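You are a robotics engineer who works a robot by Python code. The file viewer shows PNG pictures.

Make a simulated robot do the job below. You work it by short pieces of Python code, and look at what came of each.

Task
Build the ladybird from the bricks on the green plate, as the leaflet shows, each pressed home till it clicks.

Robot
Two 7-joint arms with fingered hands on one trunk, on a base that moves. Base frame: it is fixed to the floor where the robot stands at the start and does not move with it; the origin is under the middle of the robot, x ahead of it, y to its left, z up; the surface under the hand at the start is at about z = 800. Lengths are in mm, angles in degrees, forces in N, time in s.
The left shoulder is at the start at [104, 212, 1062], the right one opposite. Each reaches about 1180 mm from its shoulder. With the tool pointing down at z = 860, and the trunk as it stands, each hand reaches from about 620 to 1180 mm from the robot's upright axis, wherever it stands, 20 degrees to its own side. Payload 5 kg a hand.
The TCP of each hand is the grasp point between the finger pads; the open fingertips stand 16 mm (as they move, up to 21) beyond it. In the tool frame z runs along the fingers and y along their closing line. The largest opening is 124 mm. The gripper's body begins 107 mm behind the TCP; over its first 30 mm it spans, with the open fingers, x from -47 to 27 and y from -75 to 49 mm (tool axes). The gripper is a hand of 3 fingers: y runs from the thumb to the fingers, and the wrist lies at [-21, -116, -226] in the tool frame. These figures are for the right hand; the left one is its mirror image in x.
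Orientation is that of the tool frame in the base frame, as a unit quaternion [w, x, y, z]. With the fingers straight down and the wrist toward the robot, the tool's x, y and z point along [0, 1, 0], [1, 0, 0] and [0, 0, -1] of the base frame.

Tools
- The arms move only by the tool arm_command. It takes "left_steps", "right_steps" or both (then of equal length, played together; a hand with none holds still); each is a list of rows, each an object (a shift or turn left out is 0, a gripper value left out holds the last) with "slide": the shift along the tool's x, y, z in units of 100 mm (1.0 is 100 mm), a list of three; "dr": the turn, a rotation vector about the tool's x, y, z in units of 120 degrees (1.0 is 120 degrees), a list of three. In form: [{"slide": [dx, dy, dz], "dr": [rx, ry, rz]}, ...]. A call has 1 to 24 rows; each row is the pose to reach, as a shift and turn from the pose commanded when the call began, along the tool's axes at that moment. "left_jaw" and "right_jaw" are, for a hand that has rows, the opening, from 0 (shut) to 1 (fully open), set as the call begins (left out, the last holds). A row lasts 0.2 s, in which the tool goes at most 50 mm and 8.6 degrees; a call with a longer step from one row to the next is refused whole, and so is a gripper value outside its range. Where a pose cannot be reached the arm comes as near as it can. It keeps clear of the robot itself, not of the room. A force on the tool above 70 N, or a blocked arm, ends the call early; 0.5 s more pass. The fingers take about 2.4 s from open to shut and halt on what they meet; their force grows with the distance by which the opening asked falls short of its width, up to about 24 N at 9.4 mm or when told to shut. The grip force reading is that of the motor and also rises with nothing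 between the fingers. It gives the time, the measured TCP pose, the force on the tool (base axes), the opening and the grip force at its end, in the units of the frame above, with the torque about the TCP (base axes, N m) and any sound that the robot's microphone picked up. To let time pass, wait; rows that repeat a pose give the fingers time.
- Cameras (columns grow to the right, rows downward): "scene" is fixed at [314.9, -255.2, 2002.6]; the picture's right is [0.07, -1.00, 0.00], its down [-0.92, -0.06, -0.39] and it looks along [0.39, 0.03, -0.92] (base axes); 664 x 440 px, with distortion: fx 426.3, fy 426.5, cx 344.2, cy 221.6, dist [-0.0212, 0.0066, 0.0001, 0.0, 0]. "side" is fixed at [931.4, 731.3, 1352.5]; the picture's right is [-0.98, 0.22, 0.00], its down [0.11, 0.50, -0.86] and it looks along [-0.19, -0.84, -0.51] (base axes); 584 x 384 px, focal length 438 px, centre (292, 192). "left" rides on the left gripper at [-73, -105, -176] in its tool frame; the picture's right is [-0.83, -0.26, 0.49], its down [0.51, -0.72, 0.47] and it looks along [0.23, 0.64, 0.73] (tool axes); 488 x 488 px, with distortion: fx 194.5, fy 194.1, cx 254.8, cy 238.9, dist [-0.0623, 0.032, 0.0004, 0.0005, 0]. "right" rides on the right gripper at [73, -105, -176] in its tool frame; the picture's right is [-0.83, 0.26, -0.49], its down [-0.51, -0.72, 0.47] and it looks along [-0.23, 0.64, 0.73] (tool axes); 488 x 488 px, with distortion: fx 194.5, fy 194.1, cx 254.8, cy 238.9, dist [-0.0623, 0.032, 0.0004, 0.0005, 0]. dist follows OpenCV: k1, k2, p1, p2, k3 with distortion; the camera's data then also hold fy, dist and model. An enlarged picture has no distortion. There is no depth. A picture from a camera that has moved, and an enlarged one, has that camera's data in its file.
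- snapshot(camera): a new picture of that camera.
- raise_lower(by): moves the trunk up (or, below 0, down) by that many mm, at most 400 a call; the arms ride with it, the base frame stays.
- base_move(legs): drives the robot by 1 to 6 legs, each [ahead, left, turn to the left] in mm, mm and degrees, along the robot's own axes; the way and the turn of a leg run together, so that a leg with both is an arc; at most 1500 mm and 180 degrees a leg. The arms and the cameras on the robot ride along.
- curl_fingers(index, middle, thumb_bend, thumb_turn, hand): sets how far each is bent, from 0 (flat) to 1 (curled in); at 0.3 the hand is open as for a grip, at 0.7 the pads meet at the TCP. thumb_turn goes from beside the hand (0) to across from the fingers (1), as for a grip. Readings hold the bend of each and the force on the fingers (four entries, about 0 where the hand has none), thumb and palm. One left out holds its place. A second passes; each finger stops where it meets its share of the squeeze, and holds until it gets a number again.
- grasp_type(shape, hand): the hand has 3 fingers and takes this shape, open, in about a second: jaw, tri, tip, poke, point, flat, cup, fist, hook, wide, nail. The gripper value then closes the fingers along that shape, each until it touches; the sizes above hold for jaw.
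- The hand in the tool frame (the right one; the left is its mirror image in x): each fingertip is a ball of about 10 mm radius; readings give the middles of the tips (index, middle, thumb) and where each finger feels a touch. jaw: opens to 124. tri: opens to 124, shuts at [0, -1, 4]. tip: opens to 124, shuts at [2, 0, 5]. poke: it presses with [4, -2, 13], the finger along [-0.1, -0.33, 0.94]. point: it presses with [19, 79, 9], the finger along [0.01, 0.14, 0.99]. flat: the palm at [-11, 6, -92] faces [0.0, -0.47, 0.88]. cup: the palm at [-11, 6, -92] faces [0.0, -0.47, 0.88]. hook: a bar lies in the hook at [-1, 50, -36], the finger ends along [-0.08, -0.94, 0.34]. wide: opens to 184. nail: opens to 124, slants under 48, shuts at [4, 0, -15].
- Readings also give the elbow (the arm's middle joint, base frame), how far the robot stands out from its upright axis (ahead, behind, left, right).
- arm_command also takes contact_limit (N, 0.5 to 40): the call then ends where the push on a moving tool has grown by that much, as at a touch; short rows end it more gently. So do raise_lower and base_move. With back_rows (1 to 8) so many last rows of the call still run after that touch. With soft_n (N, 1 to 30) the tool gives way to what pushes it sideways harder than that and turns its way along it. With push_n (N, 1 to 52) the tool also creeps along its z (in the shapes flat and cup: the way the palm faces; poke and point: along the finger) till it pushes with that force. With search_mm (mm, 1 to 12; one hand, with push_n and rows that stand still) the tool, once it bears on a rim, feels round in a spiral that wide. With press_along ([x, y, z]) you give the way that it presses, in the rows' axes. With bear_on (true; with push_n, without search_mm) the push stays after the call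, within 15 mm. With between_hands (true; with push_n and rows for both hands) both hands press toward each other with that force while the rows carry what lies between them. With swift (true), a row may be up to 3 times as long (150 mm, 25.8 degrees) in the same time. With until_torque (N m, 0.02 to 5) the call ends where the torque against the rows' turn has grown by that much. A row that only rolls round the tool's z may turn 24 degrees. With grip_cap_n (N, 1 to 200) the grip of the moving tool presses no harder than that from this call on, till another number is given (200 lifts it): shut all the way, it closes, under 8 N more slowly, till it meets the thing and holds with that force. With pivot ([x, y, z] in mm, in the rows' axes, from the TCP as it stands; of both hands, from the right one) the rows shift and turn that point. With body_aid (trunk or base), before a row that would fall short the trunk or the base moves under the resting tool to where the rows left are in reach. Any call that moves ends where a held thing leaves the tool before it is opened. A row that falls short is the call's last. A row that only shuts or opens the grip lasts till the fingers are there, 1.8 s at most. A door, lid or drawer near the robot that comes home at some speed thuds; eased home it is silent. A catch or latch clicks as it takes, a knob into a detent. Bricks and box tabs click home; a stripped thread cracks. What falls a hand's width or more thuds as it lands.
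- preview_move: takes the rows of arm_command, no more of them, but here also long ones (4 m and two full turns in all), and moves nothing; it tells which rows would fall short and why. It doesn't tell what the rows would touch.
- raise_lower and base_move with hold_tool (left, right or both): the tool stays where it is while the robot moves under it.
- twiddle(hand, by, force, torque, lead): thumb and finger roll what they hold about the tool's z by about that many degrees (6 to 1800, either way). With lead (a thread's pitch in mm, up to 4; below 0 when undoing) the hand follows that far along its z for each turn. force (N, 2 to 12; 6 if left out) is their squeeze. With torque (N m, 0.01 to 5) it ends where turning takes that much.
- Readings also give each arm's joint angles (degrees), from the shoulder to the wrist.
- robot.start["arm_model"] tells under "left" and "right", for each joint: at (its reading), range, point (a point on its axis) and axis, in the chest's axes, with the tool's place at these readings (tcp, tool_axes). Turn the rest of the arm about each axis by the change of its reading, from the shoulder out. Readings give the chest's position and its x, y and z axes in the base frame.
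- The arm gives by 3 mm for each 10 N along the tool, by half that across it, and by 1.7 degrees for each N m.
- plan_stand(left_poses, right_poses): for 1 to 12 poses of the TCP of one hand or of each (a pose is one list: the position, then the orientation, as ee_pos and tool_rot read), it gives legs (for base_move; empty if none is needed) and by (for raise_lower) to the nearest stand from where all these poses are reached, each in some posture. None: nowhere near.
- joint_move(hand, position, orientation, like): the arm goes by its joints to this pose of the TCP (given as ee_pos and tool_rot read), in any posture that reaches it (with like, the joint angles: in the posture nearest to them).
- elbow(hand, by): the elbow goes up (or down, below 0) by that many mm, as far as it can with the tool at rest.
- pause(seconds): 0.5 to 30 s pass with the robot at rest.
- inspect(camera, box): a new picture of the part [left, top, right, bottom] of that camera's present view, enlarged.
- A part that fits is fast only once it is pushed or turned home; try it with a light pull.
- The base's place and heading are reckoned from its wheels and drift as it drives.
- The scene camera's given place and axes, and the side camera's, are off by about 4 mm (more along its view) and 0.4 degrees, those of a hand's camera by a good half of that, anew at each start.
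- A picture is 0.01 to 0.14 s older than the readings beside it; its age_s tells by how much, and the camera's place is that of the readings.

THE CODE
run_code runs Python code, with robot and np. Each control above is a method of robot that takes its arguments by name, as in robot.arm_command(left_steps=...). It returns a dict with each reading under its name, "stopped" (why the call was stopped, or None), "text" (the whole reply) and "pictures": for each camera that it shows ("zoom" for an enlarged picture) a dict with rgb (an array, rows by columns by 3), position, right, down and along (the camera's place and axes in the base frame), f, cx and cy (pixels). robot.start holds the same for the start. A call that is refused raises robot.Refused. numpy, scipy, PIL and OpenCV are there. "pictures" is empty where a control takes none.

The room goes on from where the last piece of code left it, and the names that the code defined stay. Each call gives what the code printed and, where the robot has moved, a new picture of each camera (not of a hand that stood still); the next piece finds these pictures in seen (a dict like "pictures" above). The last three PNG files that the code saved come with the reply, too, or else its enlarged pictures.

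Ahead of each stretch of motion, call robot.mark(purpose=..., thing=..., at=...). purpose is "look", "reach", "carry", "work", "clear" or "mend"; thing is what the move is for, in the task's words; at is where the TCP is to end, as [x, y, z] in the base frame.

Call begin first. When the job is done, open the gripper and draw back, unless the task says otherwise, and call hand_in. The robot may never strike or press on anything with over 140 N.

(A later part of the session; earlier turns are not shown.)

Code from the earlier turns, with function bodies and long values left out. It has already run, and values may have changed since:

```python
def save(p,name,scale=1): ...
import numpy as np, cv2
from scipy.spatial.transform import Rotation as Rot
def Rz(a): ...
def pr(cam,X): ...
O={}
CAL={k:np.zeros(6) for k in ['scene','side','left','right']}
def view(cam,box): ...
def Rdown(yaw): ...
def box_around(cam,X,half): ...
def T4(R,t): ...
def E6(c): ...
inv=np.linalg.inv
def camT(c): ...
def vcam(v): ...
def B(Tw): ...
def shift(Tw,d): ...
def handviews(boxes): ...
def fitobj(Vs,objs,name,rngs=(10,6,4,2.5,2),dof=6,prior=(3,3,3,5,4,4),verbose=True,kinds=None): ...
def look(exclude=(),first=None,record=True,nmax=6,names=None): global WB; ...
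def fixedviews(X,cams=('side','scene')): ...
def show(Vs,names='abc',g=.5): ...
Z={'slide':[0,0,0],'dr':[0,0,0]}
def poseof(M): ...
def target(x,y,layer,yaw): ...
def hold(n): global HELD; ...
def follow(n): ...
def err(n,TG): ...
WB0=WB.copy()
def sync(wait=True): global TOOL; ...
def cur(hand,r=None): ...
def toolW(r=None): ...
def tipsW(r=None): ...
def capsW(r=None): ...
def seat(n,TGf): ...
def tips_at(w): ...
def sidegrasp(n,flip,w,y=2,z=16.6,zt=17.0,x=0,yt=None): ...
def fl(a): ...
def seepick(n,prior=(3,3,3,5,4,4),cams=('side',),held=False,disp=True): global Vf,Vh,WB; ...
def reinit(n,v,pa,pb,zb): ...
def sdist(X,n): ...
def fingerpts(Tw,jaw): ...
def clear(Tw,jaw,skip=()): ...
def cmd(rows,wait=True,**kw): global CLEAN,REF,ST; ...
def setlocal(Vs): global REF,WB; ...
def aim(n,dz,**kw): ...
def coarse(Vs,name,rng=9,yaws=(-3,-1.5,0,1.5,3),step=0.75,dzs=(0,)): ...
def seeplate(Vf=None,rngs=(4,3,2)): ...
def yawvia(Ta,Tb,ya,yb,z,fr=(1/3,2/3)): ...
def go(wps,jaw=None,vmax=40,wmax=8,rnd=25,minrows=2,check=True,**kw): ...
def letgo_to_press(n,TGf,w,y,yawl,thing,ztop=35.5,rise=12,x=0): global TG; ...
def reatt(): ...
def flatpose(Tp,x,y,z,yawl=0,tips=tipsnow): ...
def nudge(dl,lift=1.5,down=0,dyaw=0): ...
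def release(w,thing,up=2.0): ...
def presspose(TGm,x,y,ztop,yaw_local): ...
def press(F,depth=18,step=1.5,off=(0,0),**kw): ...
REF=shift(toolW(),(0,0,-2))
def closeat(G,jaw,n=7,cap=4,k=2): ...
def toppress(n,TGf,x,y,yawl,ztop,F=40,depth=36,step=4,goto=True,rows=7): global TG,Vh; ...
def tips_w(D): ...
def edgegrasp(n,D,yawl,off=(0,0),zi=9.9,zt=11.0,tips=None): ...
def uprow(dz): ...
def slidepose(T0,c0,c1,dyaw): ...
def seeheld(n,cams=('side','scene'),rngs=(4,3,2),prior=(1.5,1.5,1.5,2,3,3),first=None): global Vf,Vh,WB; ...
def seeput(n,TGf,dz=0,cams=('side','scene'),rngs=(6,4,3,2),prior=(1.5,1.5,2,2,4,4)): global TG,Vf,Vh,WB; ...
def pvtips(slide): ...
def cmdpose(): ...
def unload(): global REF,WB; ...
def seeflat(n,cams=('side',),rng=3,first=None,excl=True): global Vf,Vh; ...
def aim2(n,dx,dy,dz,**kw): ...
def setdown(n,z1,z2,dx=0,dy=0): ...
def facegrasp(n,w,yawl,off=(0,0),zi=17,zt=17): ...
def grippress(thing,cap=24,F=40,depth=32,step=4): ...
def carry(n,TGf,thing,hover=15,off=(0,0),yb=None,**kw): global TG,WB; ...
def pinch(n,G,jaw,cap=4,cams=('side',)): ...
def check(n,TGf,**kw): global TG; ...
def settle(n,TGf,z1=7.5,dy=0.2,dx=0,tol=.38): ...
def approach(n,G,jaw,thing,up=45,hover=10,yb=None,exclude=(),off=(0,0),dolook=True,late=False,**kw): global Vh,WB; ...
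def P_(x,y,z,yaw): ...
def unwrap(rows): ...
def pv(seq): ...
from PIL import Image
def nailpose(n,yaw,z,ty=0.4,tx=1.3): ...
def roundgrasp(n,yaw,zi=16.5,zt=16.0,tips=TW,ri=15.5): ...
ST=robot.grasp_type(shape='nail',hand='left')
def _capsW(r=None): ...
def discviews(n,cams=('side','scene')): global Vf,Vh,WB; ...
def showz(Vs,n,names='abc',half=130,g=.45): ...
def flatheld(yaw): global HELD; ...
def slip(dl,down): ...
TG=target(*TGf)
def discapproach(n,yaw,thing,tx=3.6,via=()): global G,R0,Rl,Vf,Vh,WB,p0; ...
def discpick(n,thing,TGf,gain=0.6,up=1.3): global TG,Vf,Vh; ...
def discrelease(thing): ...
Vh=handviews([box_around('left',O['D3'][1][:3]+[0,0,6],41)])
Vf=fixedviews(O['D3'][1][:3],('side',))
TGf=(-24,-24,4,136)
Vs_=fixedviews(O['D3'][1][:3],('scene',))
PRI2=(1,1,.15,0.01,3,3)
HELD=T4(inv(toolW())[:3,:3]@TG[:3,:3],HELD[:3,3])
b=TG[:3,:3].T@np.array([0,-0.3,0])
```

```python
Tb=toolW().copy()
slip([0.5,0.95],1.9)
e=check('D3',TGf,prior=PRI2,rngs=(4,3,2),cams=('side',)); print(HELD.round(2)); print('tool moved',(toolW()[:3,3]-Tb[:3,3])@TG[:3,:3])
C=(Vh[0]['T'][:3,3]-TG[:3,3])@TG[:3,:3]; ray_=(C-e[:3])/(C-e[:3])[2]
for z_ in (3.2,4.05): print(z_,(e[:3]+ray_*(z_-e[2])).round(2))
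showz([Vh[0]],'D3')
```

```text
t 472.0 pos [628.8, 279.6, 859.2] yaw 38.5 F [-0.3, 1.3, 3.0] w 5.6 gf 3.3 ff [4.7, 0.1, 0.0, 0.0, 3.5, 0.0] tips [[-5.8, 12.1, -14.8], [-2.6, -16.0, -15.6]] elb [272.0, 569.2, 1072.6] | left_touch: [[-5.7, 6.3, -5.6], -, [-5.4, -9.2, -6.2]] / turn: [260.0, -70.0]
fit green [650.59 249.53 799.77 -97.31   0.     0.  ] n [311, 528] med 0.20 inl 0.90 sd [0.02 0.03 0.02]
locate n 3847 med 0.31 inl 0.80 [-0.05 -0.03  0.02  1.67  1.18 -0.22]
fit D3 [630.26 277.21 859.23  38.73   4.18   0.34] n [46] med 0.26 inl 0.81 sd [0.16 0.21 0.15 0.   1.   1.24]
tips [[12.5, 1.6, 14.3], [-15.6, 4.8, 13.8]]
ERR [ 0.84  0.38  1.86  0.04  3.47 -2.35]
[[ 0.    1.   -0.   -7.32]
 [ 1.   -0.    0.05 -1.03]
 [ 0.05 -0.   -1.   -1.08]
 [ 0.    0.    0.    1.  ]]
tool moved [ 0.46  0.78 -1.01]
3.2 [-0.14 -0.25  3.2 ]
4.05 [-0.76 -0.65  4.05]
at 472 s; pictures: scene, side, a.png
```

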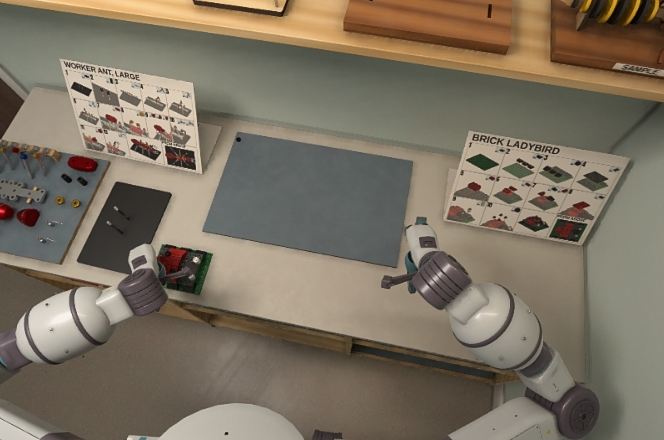

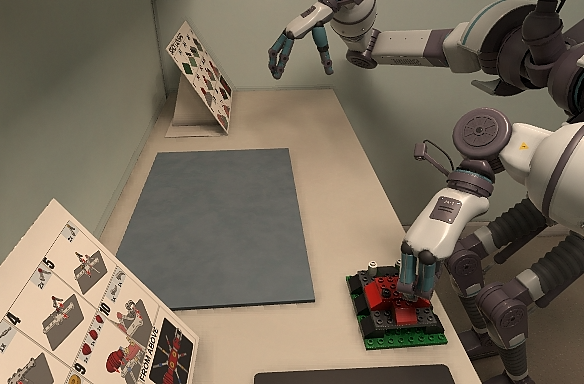

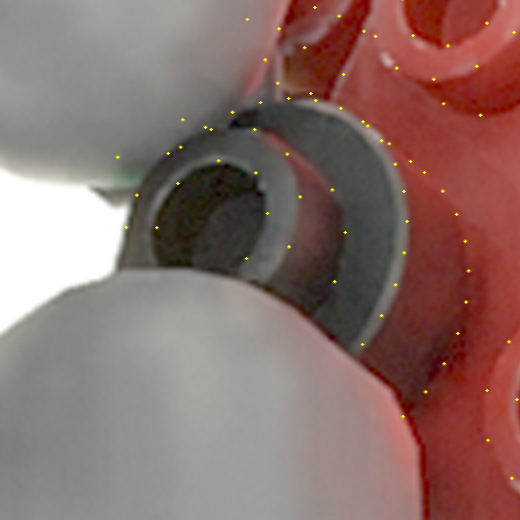

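```python
Tb=toolW().copy()
nudge([0.55,0.45],lift=1.5,down=0.2)
e=check('D3',TGf,prior=PRI2,rngs=(4,3,2),cams=('side',)); print(HELD.round(2)); print('tool moved',(toolW()[:3,3]-Tb[:3,3])@TG[:3,:3])
C=(Vh[0]['T'][:3,3]-TG[:3,3])@TG[:3,:3]; ray_=(C-e[:3])/(C-e[:3])[2]
for z_ in (3.2,4.05): print(z_,(e[:3]+ray_*(z_-e[2])).round(2))
showz([Vh[0]],'D3')
```

```text
t 472.9 pos [628.7, 279.6, 859.4] yaw 38.5 F [0.1, 0.8, 1.6] w 5.6 gf 3.2 ff [3.8, 0.0, 0.0, 0.0, 3.2, 0.0] tips [[-5.8, 12.1, -14.8], [-2.6, -16.0, -15.6]] elb [270.8, 572.2, 1072.3] | left_touch: [[-6.4, 5.4, -5.3], -, [-7.5, -10.1, -5.7]] / turn: [260.0, -70.0]
fit green [650.46 249.41 799.77 -97.24   0.     0.  ] n [312, 536] med 0.19 inl 0.89 sd [0.02 0.03 0.02]
locate n 3909 med 0.31 inl 0.79 [-0.04 -0.04  0.02  1.75  1.25 -0.34]
fit D3 [630.14 277.2  859.51  38.71   5.87  -0.49] n [42] med 0.27 inl 0.83 sd [0.14 0.2  0.15 0.   0.95 1.23]
tips [[12.9, 1.7, 13.9], [-15.2, 4.9, 14.2]]
ERR [ 0.97  0.46  2.14 -0.05  4.27 -4.06]
[[ 0.    1.   -0.02 -7.24]
 [ 1.   -0.    0.02 -1.01]
 [ 0.02 -0.02 -1.   -1.09]
 [ 0.    0.    0.    1.  ]]
tool moved [-0.11 -0.01  0.27]
3.2 [ 0.19 -0.04  3.2 ]
4.05 [-0.43 -0.44  4.05]
at 473 s; pictures: scene, side, a.png
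```

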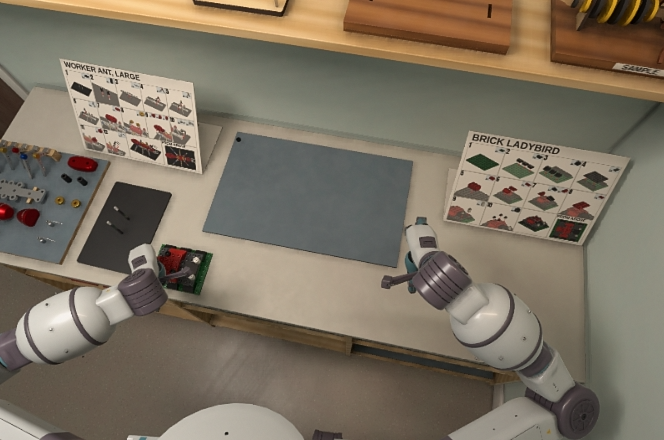

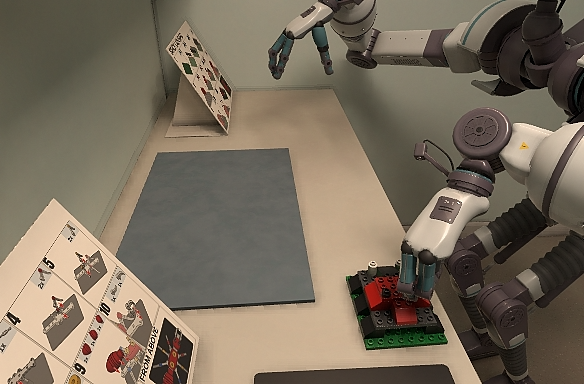

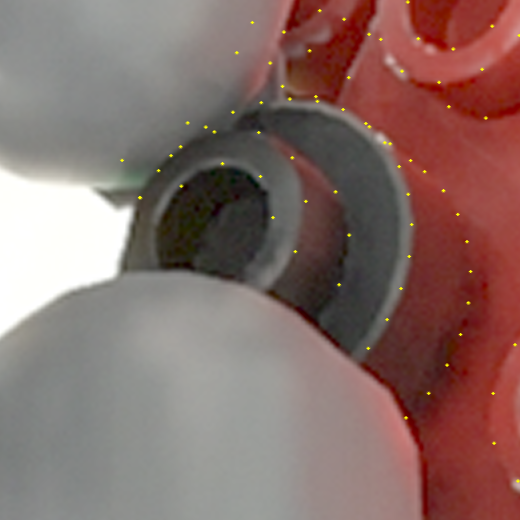

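```python
RH3=Rot.from_matrix(np.array([[0,1,0.06],[1,0,0.075],[0.075,0.06,-1.]])).as_matrix()
def topfit(n,Rh,t0):
    global HELD
    HELD=T4(Rh,t0); follow(n)
    fitobj([Vh[0]],O,n,rngs=(4,3,2),prior=(1,1,.05,.01,.05,.05),kinds=('top','so','si')); hold(n); e=err(n,TG); print(e,HELD[:3,3])
    C=(Vh[0]['T'][:3,3]-TG[:3,3])@TG[:3,:3]; ray_=(C-e[:3])/(C-e[:3])[2]
    for z_ in (3.2,4.05): print(z_,(e[:3]+ray_*(z_-e[2])).round(2))
    return e
e=topfit('D3',RH3,[-8.1,-2.3,-2.8])
showz([Vh[0]],'D3')
```

```text
fit D3 [629.55 275.38 861.05  38.58   0.24  -0.63] n [27] med 0.26 inl 0.79 sd [0.08 0.1  0.05 0.   0.05 0.05]
[-0.63 -0.59  3.68 -0.18 -0.21 -0.64] [-8.21 -2.47 -2.82]
3.2 [-0.28 -0.37  3.2 ]
4.05 [-0.9  -0.77  4.05]
at 473 s; pictures: a.png
```

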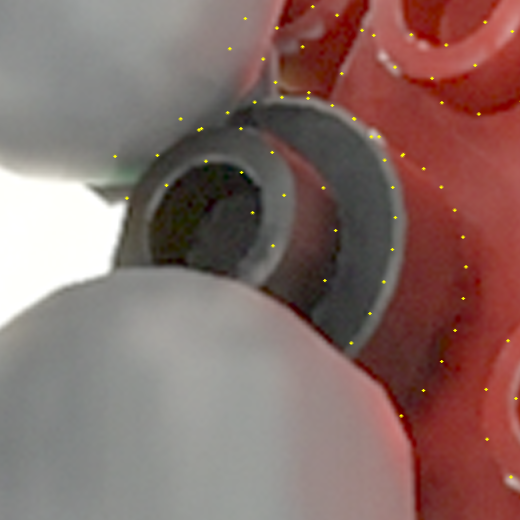

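```python
Tb=toolW().copy()
nudge([0.7,0.65],lift=1.5,down=0.3)
seeplate(); TG=target(*TGf); WB=WB0.copy(); follow('D3')
Vh=look(exclude=['D3'],first=tipsW()[[0,2]].mean(0))
print('tool moved',(toolW()[:3,3]-Tb[:3,3])@TG[:3,:3])
e=topfit('D3',RH3,[-8.2,-2.5,-3.0])
showz([Vh[0]],'D3')
```

```text
t 473.8 pos [628.9, 281.2, 859.2] yaw 38.5 F [-1.3, -1.2, 2.6] w 5.6 gf 3.3 ff [3.6, 0.0, 0.0, 0.1, 3.7, 0.0] tips [[-5.8, 12.1, -14.8], [-2.6, -16.0, -15.6]] elb [273.6, 571.4, 1073.8] | left_touch: [[-5.0, 6.5, -6.0], -, [-5.7, -10.4, -7.0]] / turn: [260.0, -70.0]
fit green [650.52 250.06 799.77 -97.4    0.     0.  ] n [312, 534] med 0.19 inl 0.90 sd [0.02 0.03 0.02]
locate n 3904 med 0.32 inl 0.79 [ 0.    0.06 -0.    0.63 -0.21 -0.42]
tool moved [ 0.9   0.49 -0.47]
fit D3 [629.74 276.06 860.75  38.58   0.25  -0.64] n [31] med 0.47 inl 0.73 sd [0.08 0.1  0.05 0.   0.05 0.05]
[-0.61 -0.66  3.38 -0.03 -0.2  -0.65] [-8.28 -2.78 -3.03]
3.2 [-0.47 -0.57  3.2 ]
4.05 [-1.09 -0.97  4.05]
at 474 s; pictures: scene, side, a.png
```

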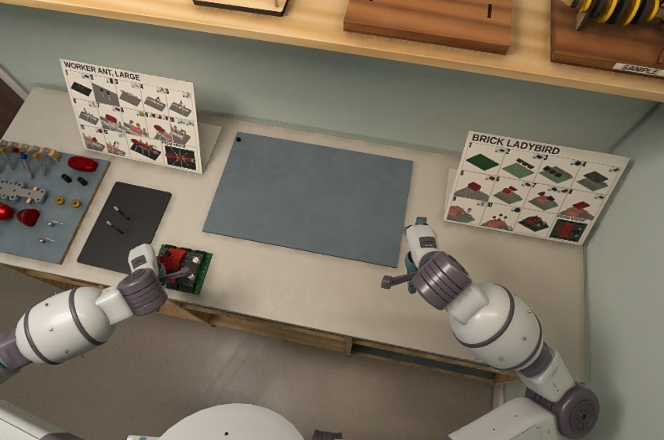

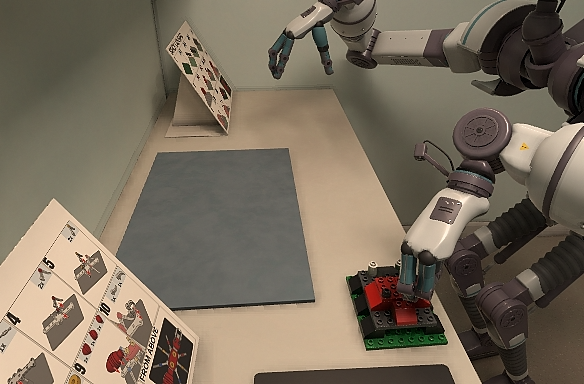

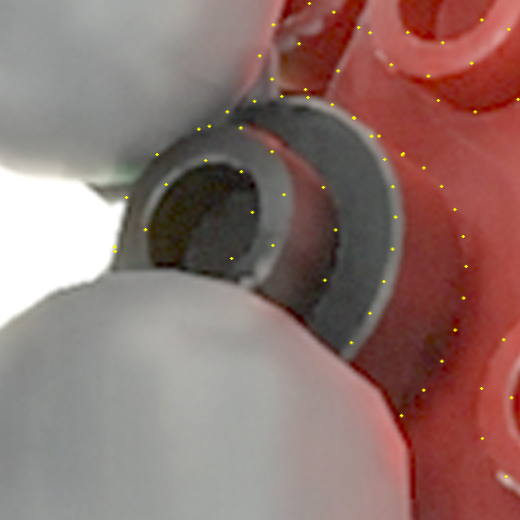

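```python
robot.mark(purpose='work',thing='third black round plate',at=fl(cur('left')[0]-[0,0,3.2]))
Tb=toolW().copy()
r=press(13,depth=15,step=1.5,off=(-0.3,-0.2),left_jaw=0,grip_cap_n=8)
seeplate(); TG=target(*TGf); WB=WB0.copy(); follow('D3')
Vh=look(exclude=['D3'],first=tipsW()[[0,2]].mean(0))
print('tool moved',(toolW()[:3,3]-Tb[:3,3])@TG[:3,:3])
e=topfit('D3',RH3,[-8.2,-2.5,-3.0])
showz([Vh[0]],'D3'); show([Vh[0]],'b')
```

```text
t 476.2 pos [630.2, 281.2, 855.0] yaw 38.6 F [0.4, 1.1, 3.4] w 7.1 gf 8.2 ff [9.3, 0.0, 0.0, 0.0, 8.0, 0.1] tips [[-5.9, 11.9, -15.8], [-2.2, -16.8, -15.9]] elb [272.3, 570.7, 1070.7] STOPPED:stopped in row 10 (left hand): force | left_touch: [[-7.5, 6.2, -6.0], -, [-6.3, -8.6, -6.5]] / turn: [260.0, -70.0] / heard: click
fit green [652.18 249.1  799.77 -97.56   0.     0.  ] n [358, 544] med 0.18 inl 0.93 sd [0.02 0.02 0.02]
locate n 3850 med 0.30 inl 0.80 [-0.01  0.02  0.12  1.23  0.46 -0.03]
tool moved [ 0.78 -1.28 -4.16]
fit D3 [631.64 276.48 856.65  38.51  -0.02  -0.91] n [33] med 0.55 inl 0.62 sd [0.08 0.09 0.05 0.   0.05 0.05]
[ 0.35  0.28 -0.72  0.07 -0.58 -0.7 ] [-7.87 -1.8  -2.92]
3.2 [-2.51 -1.55  3.2 ]
4.05 [-3.14 -1.95  4.05]
at 476 s; pictures: scene, left, side, a.png, b.png
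```

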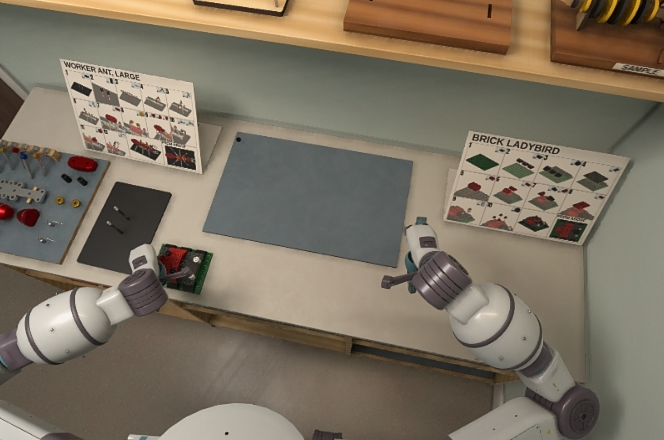

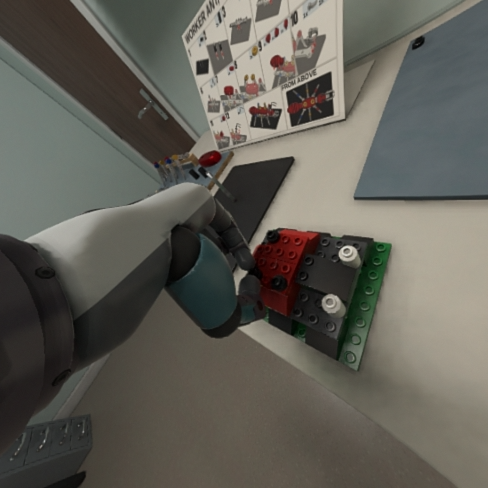

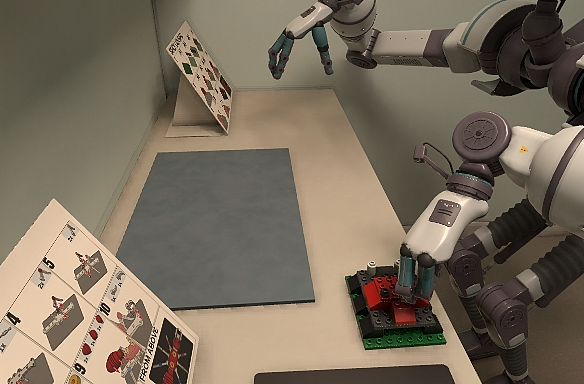

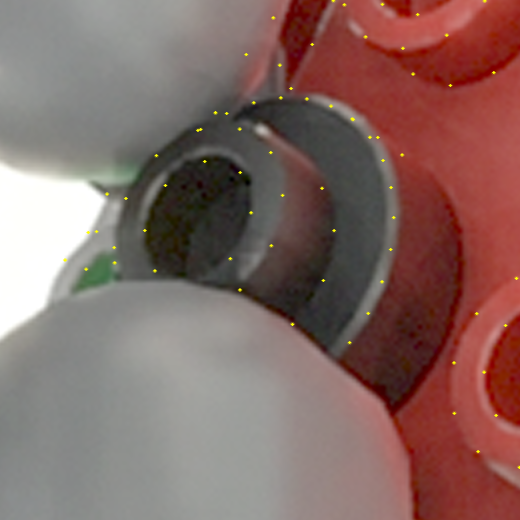

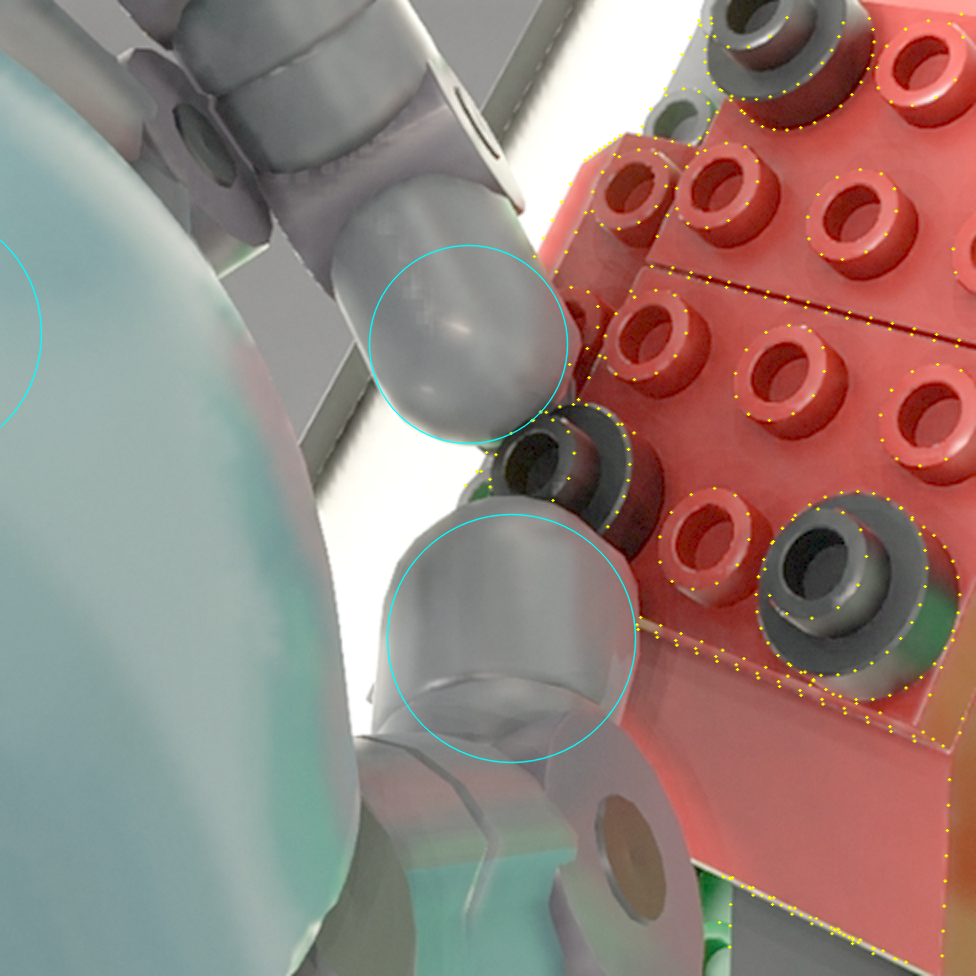

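```python
seat('D3',TGf)
v=view('scene',[150,70,300,190]); cam=vcam(v)
im=np.array(Image.fromarray(v['rgb']).resize((v['rgb'].shape[1]*2,v['rgb'].shape[0]*2),Image.LANCZOS))
for x in range(950,1251,50):
    for y in range(100,351,50):
        u=pr(cam,np.array([x,y,800.]))*2; cv2.circle(im,(int(u[0]),int(u[1])),3,(255,255,0),-1); cv2.putText(im,f'{x},{y}',(int(u[0])+4,int(u[1])),0,.4,(255,0,0),1)
save(im,'a.png')
unload(); WB=WB0.copy(); p0,R0=B(REF)
for yw in (0,15,30,42):
    G=nailpose('D1',yw,-4.6,ty=0.3,tx=3.5); print(yw); pv([shift(REF,(0,0,30)),shift(G,(0,0,60)),G,shift(G,(0,0,-4))])
```

```text
cmdpose res 0.2 vs reading [-0.9  0.6 -1.8] [0.19 0.27 0.11]
0
every row is in reach
15
every row is in reach
30
every row is in reach
42
every row is in reach
at 476 s; pictures: scene, side, a.png
```

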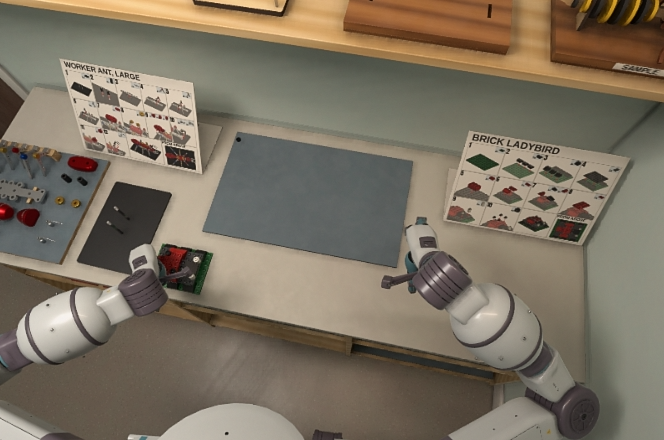

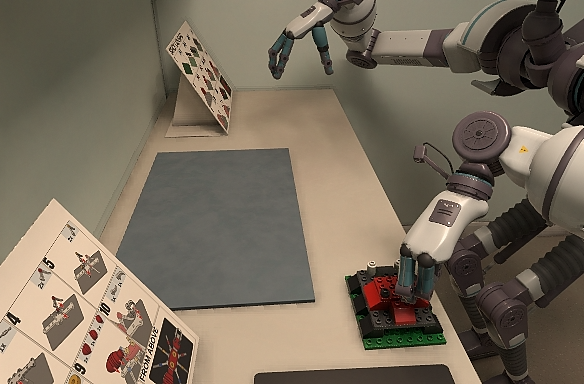

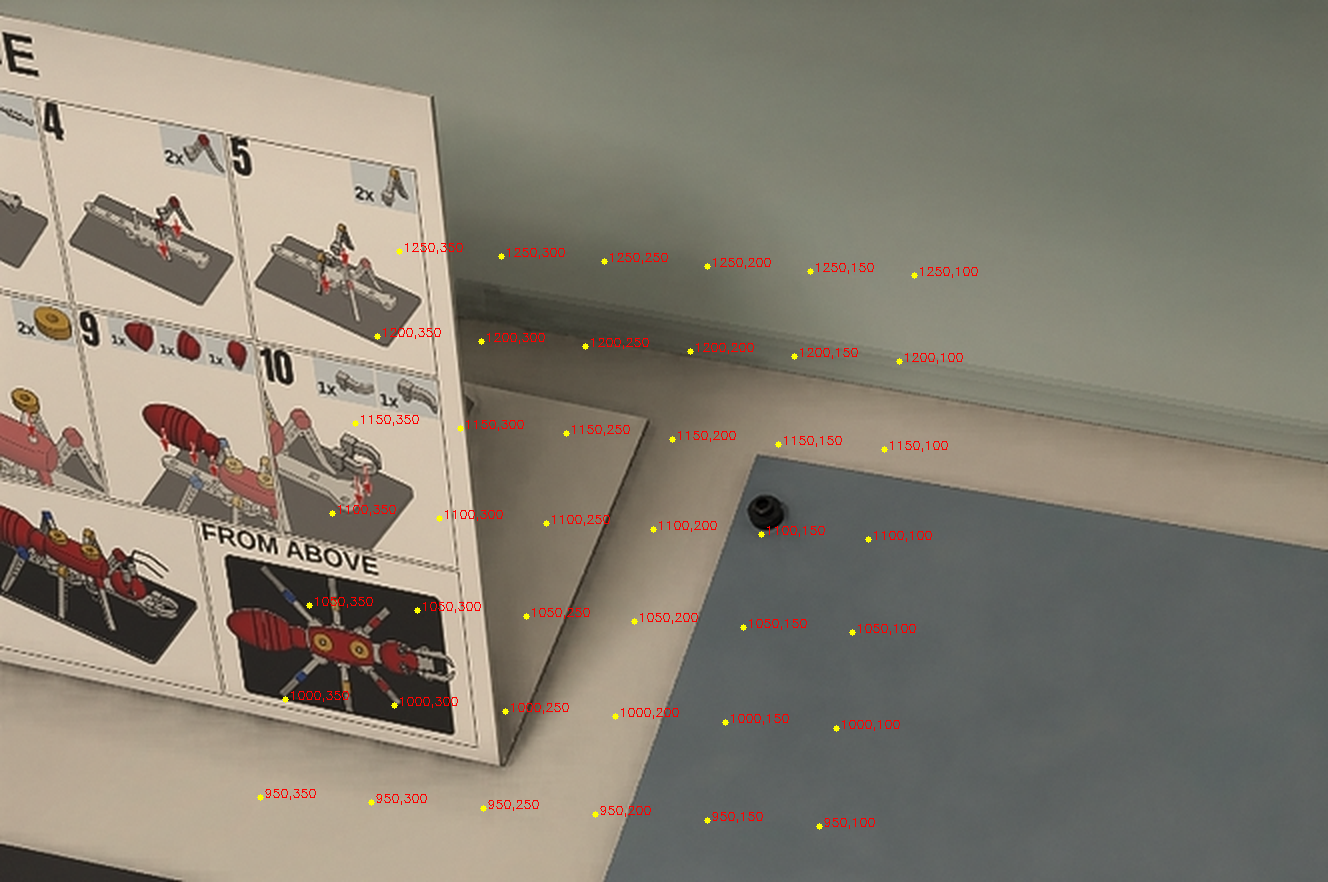

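```python
discrelease('third black round plate')
G=nailpose('D1',35,-4.6,ty=0.3,tx=3.5); unload(); WB=WB0.copy()
VIA=T4(Rdown(35),[1050,92,868.])
robot.mark(purpose='reach',thing='last black round plate',at=fl(B(G)[0]))
go([B(shift(REF,(0,0,32))),B(VIA),B(shift(G,(0,0,42))),B(shift(G,(0,0,18)))],jaw=24/124,grip_cap_n=8,vmax=36)
seeplate()
Vh=look(first=O['D1'][1][:3]+[0,0,6]); Vf=fixedviews(O['D1'][1][:3])
Rl=Rz(35); print(((tipsW()-O['D1'][1][:3])@Rl).round(1), 'to go',G[:3,3]-toolW()[:3,3],'dz',toolW()[2,3]-ST['left_ee_pos'][2])
Vq=fixedviews(O['D3'][1][:3]); p_=O['D3'][1].copy(); fitobj(Vq,O,'D3',rngs=(4,3,2),prior=(1.5,1.5,1.5,.01,5,5)); print('D3 seat',err('D3',target(*TGf))); O['D3'][1]=p_
show([Vh[0]]+Vf[:1]+Vq[:1])
```

```text
cmdpose res 0.2 vs reading [-0.9  0.6 -1.8] [0.19 0.27 0.11]
t 477.8 pos [630.0, 281.3, 855.0] yaw 38.5 F [0.3, 0.6, 0.3] w 18.8 gf 0.0 ff [0.1, 0.0, 0.0, 0.0, 0.0, 0.0] tips [[-4.3, 19.0, -14.8], [-3.3, -20.2, -16.0]] elb [270.3, 570.8, 1071.1] | turn: [260.0, -70.0]
cmdpose res 0.2 vs reading [-2.4  0.5  2.1] [0.1  0.15 0.15]
t 481.9 pos [1104.3, 144.3, 819.7] yaw 34.8 F [-0.3, -0.2, 0.9] w 24.8 gf 0.0 ff [0.0, 0.0, 0.0, 0.1, 0.1, 0.1] tips [[-5.5, 22.0, -15.5], [-3.2, -23.6, -15.6]] elb [588.4, 263.1, 1044.5] | turn: [80.0, -40.0]
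fit green [652.08 249.04 799.77 -97.56   0.     0.  ] n [321, 599] med 0.19 inl 0.91 sd [0.02 0.03 0.02]
locate n 61 med 0.25 inl 0.87 [ 0.02 -0.03 -0.04  0.24  1.   -1.23]
[[ 21.7  -0.8  27.5]
 [ -4.3  17.2  68.4]
 [-23.9   1.6  27.5]] to go [  1.19  -0.7  -16.54] dz -0.14215007902760135
fit D3 [631.41 275.95 857.35  38.44  -0.57   0.93] n [76, 31] med 0.22 inl 0.86 sd [0.12 0.14 0.11 0.   0.84 0.84]
D3 seat [-0.05 -0.01 -0.02  0.    0.14  1.08]
at 482 s; pictures: scene, left, side, a.png, b.png, c.png
```

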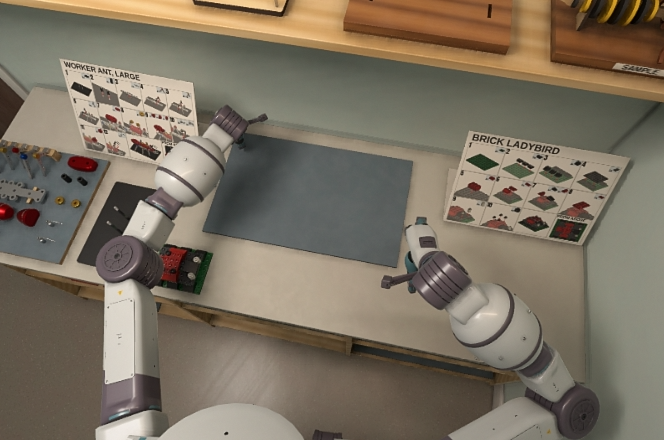

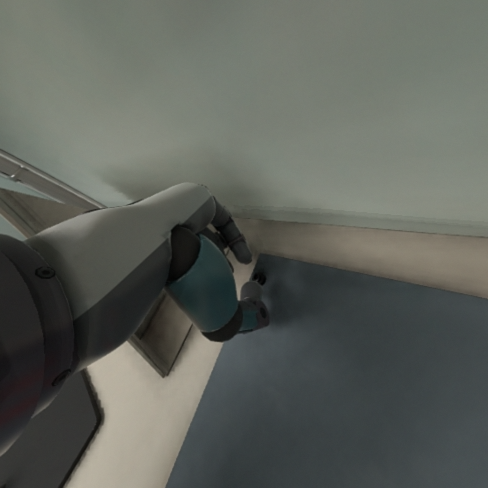

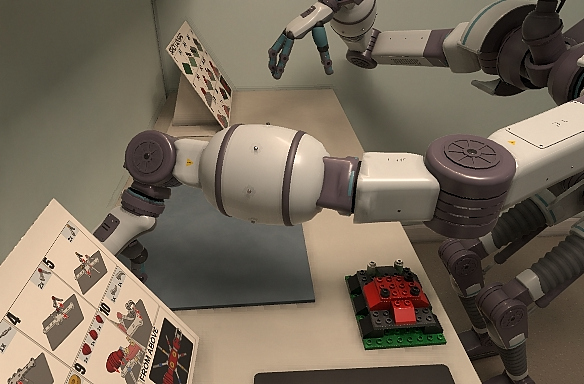

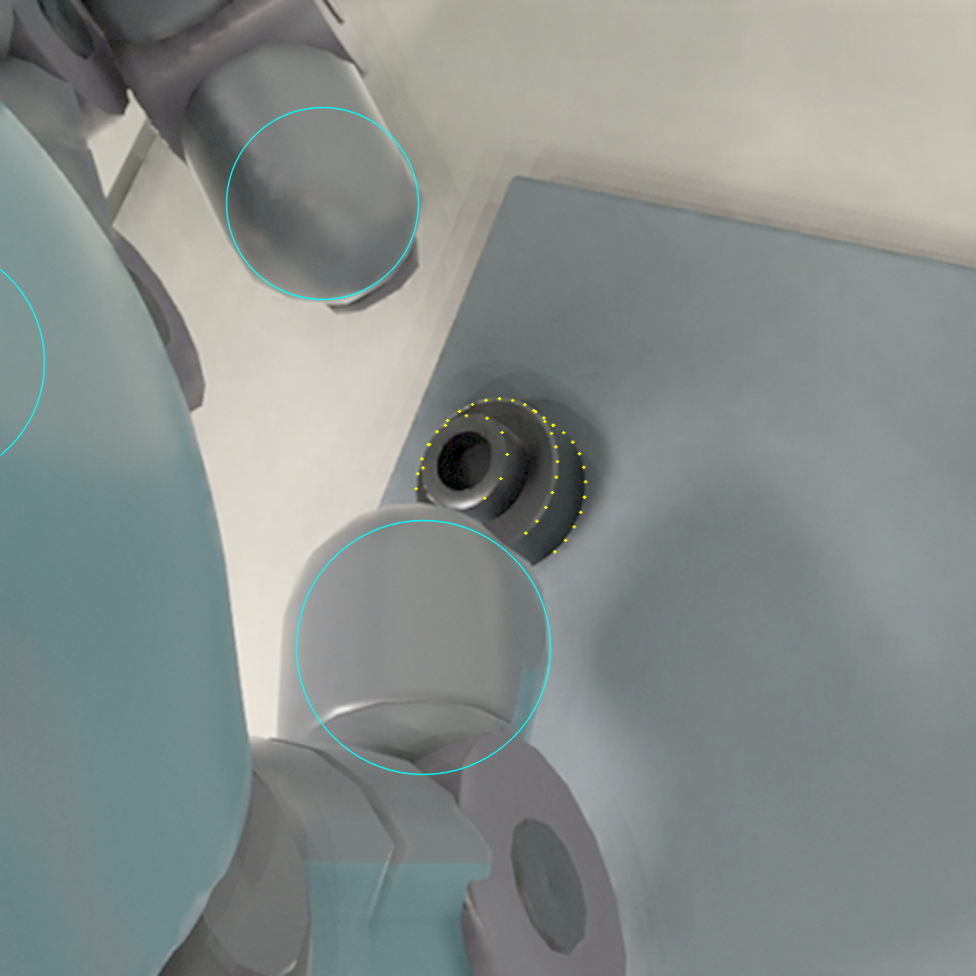

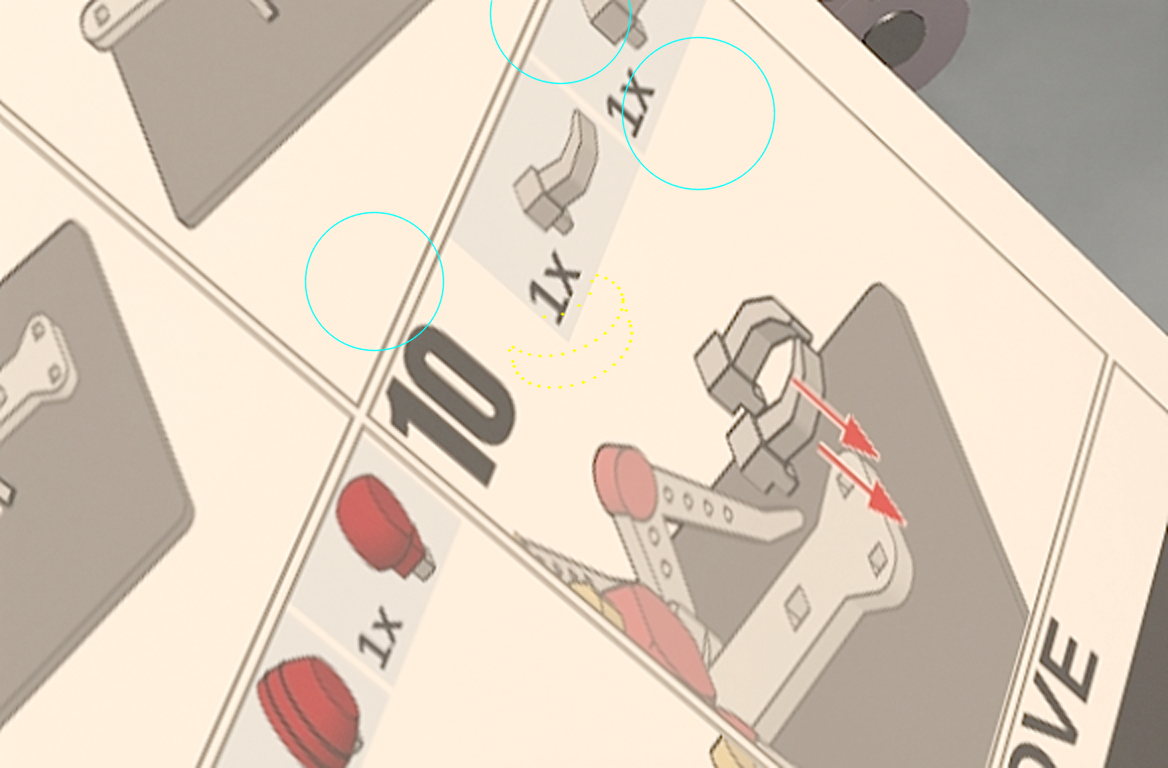

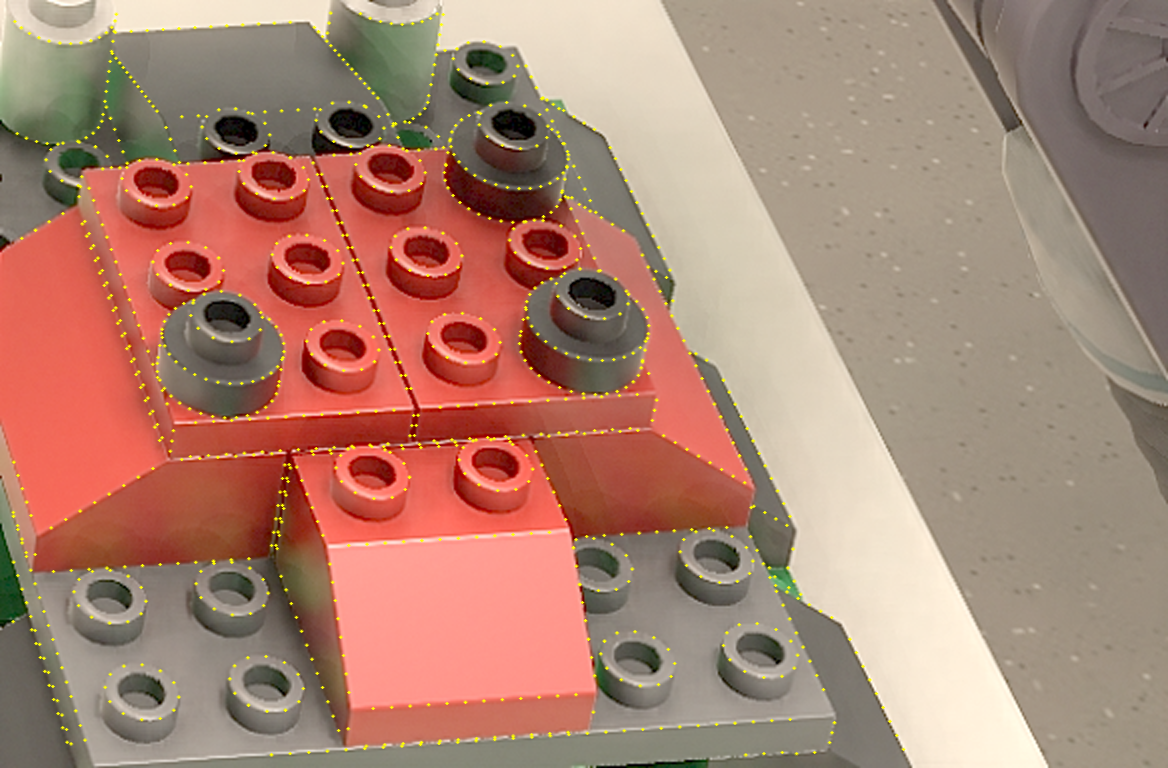

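```python
d=G[:3,3]-toolW()[:3,3]; A=shift(G,(-0.25*d[0],-0.25*d[1]-0.2,1.5))
go([B(A)],vmax=8,check=False)
cmd([Z]*4,push_n=3)
if ST['left_contact_force'][2]<1.3 and ST['left_finger forces'][0]<1: cmd([Z]*3,push_n=3)
Vh=look(first=O['D1'][1][:3]+[0,0,6]); hold('D1'); t_=HELD[:3,3]; Cc=(inv(toolW())@Vh[0]['T'])[:3,3]
print('disc in tool',t_.round(2),'at touch depth',(t_+(t_-Cc)/(t_-Cc)[2]*(-5.2-t_[2])).round(2))
show([Vh[0]])
```

```text
t 483.1 pos [1105.8, 142.8, 806.4] yaw 35.3 F [0.0, 1.3, 0.5] w 24.8 gf 0.1 ff [0.0, 0.0, 0.0, 0.0, 0.1, 0.0] tips [[-5.5, 22.0, -15.5], [-3.2, -23.6, -15.6]] elb [588.2, 261.3, 1039.4] | turn: [80.0, -30.0]
t 484.1 pos [1106.5, 143.6, 802.5] yaw 35.3 F [1.8, -0.3, 3.7] w 25.1 gf 0.2 ff [3.5, 0.1, 0.0, 0.1, 0.0, 0.0] tips [[-5.5, 22.0, -15.5], [-3.2, -23.6, -15.6]] elb [588.4, 262.6, 1035.8] | left_mean force: [0.37, 0.34, 1.21] / left_touch: [[-10.3, 15.7, -5.5], -, -] / turn: [80.0, -30.0]
locate n 60 med 0.31 inl 0.82 [-0.05  0.14 -0.07  0.48  0.64  0.16]
disc in tool [-2.81 -0.65 -6.34] at touch depth [-2.33  0.05 -5.2 ]
at 484 s; pictures: scene, left, side, a.png
```

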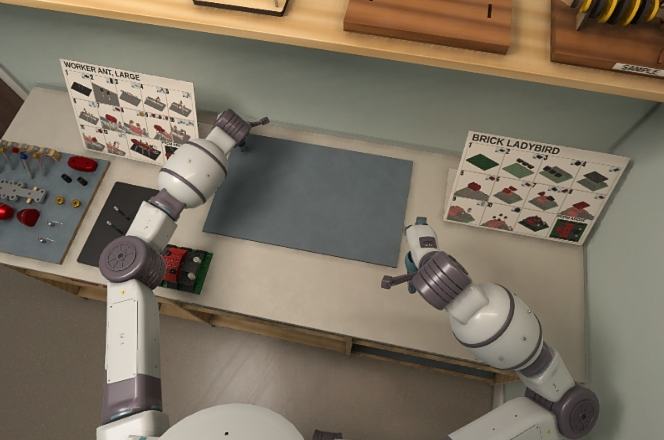

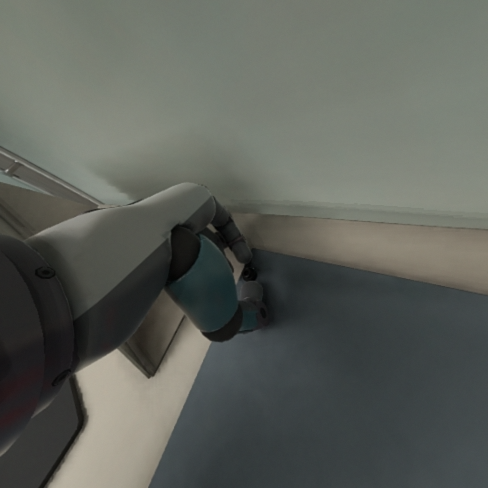

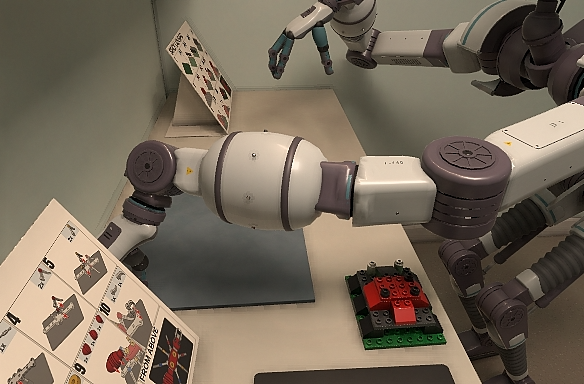

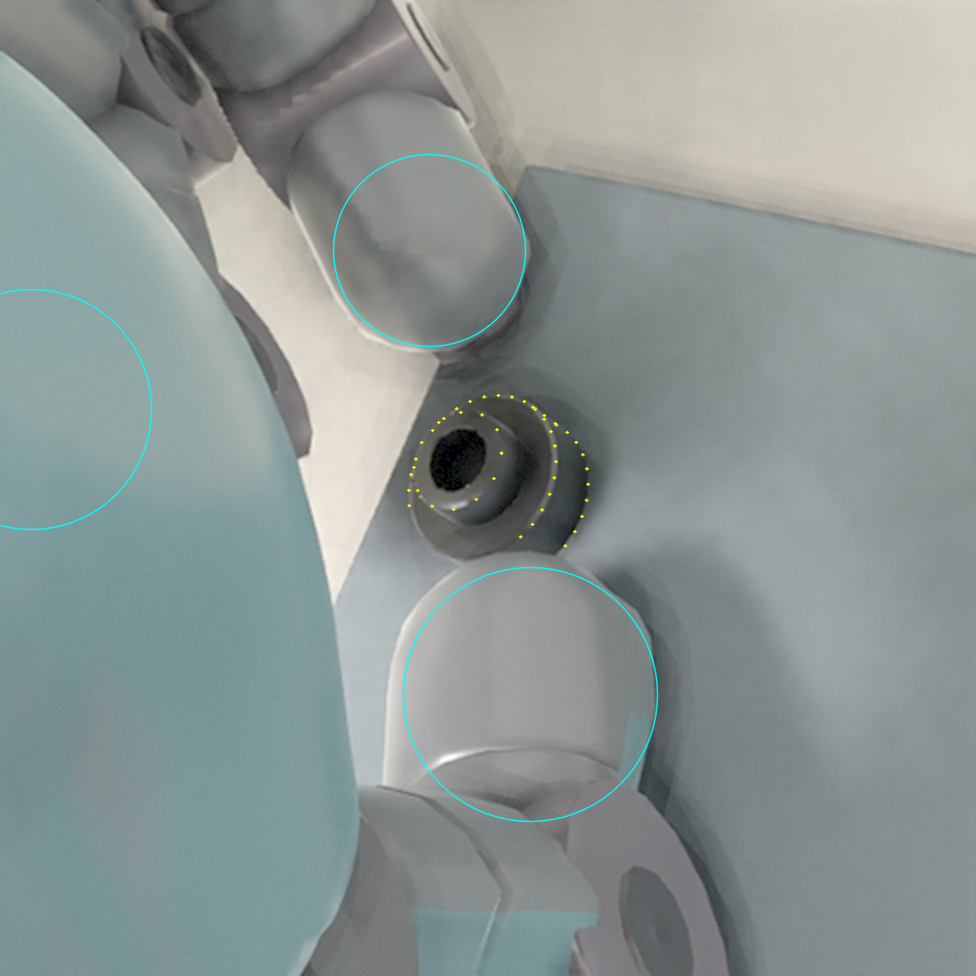

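```python
S_={'slide':[0.012,0.002,0],'dr':[0,0,0]}
cmd([S_]*3,left_jaw=0,grip_cap_n=5,push_n=3)
if ST['left_finger forces'][0]<1 or ST['left_finger forces'][4]<1: cmd([Z]*2)
assert ST['left_grip_width']>6 and min(ST['left_finger forces'][0],ST['left_finger forces'][4])>1
TGf=(8,24,4,139.5-35); TG=target(*TGf)
robot.mark(purpose='carry',thing='last black round plate',at=fl(TG[:3,3]+[2,-5,-2]))
cmd([uprow(1),uprow(2),uprow(3),uprow(5),uprow(10),uprow(18)])
WB=WB0.copy(); HELD=T4(Rdown(35).T,[-3.6,-1,-4.1]); follow('D1')
Vh=handviews([box_around('left',O['D1'][1][:3]+[0,0,6],41)]); Vh[0]['T']=WB@camT(Vh[0]['raw'])@E6(CAL['left'])
fitobj([Vh[0]],O,'D1',rngs=(10,8,6,4,3,2),prior=(3,1,.3,.01,6,6)); hold('D1'); print(HELD.round(2))
showz([Vh[0]],'D1'); show([Vh[0]],'b')
```

```text
t 485.2 pos [1105.6, 145.0, 802.7] yaw 35.3 F [0.4, 0.8, 2.5] w 12.1 gf 5.0 ff [2.8, 0.0, 0.0, 0.1, 1.8, 0.0] tips [[-5.8, 13.9, -15.4], [-3.4, -18.4, -16.5]] elb [588.4, 262.6, 1035.8] | left_mean force: [0.8, 0.73, 3.2] / left_touch: [[-6.6, 8.4, -10.3], -, [-3.0, -9.4, -11.9]] / turn: [80.0, -30.0]
t 486.9 pos [1106.3, 145.6, 820.6] yaw 35.3 F [0.6, 0.7, 0.2] w 7.4 gf 5.4 ff [3.5, 0.0, 0.1, 0.0, 3.8, 0.0] tips [[-5.7, 13.2, -14.2], [-2.8, -17.6, -15.7]] elb [588.3, 262.9, 1043.9] | left_touch: [[-2.4, 5.9, -7.8], -, [-2.7, -10.1, -6.6]] / turn: [80.0, -30.0]
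fit D1 [1105.3   147.12  821.38    0.29   -0.11   -3.29] n [34] med 0.25 inl 0.78 sd [0.14 0.23 0.29 0.   1.06 1.15]
[[-0.57  0.82  0.03 -3.93]
 [ 0.82  0.57 -0.04 -1.98]
 [-0.06  0.   -1.   -4.04]
 [ 0.    0.    0.    1.  ]]
at 487 s; pictures: scene, left, side, a.png, b.png
```

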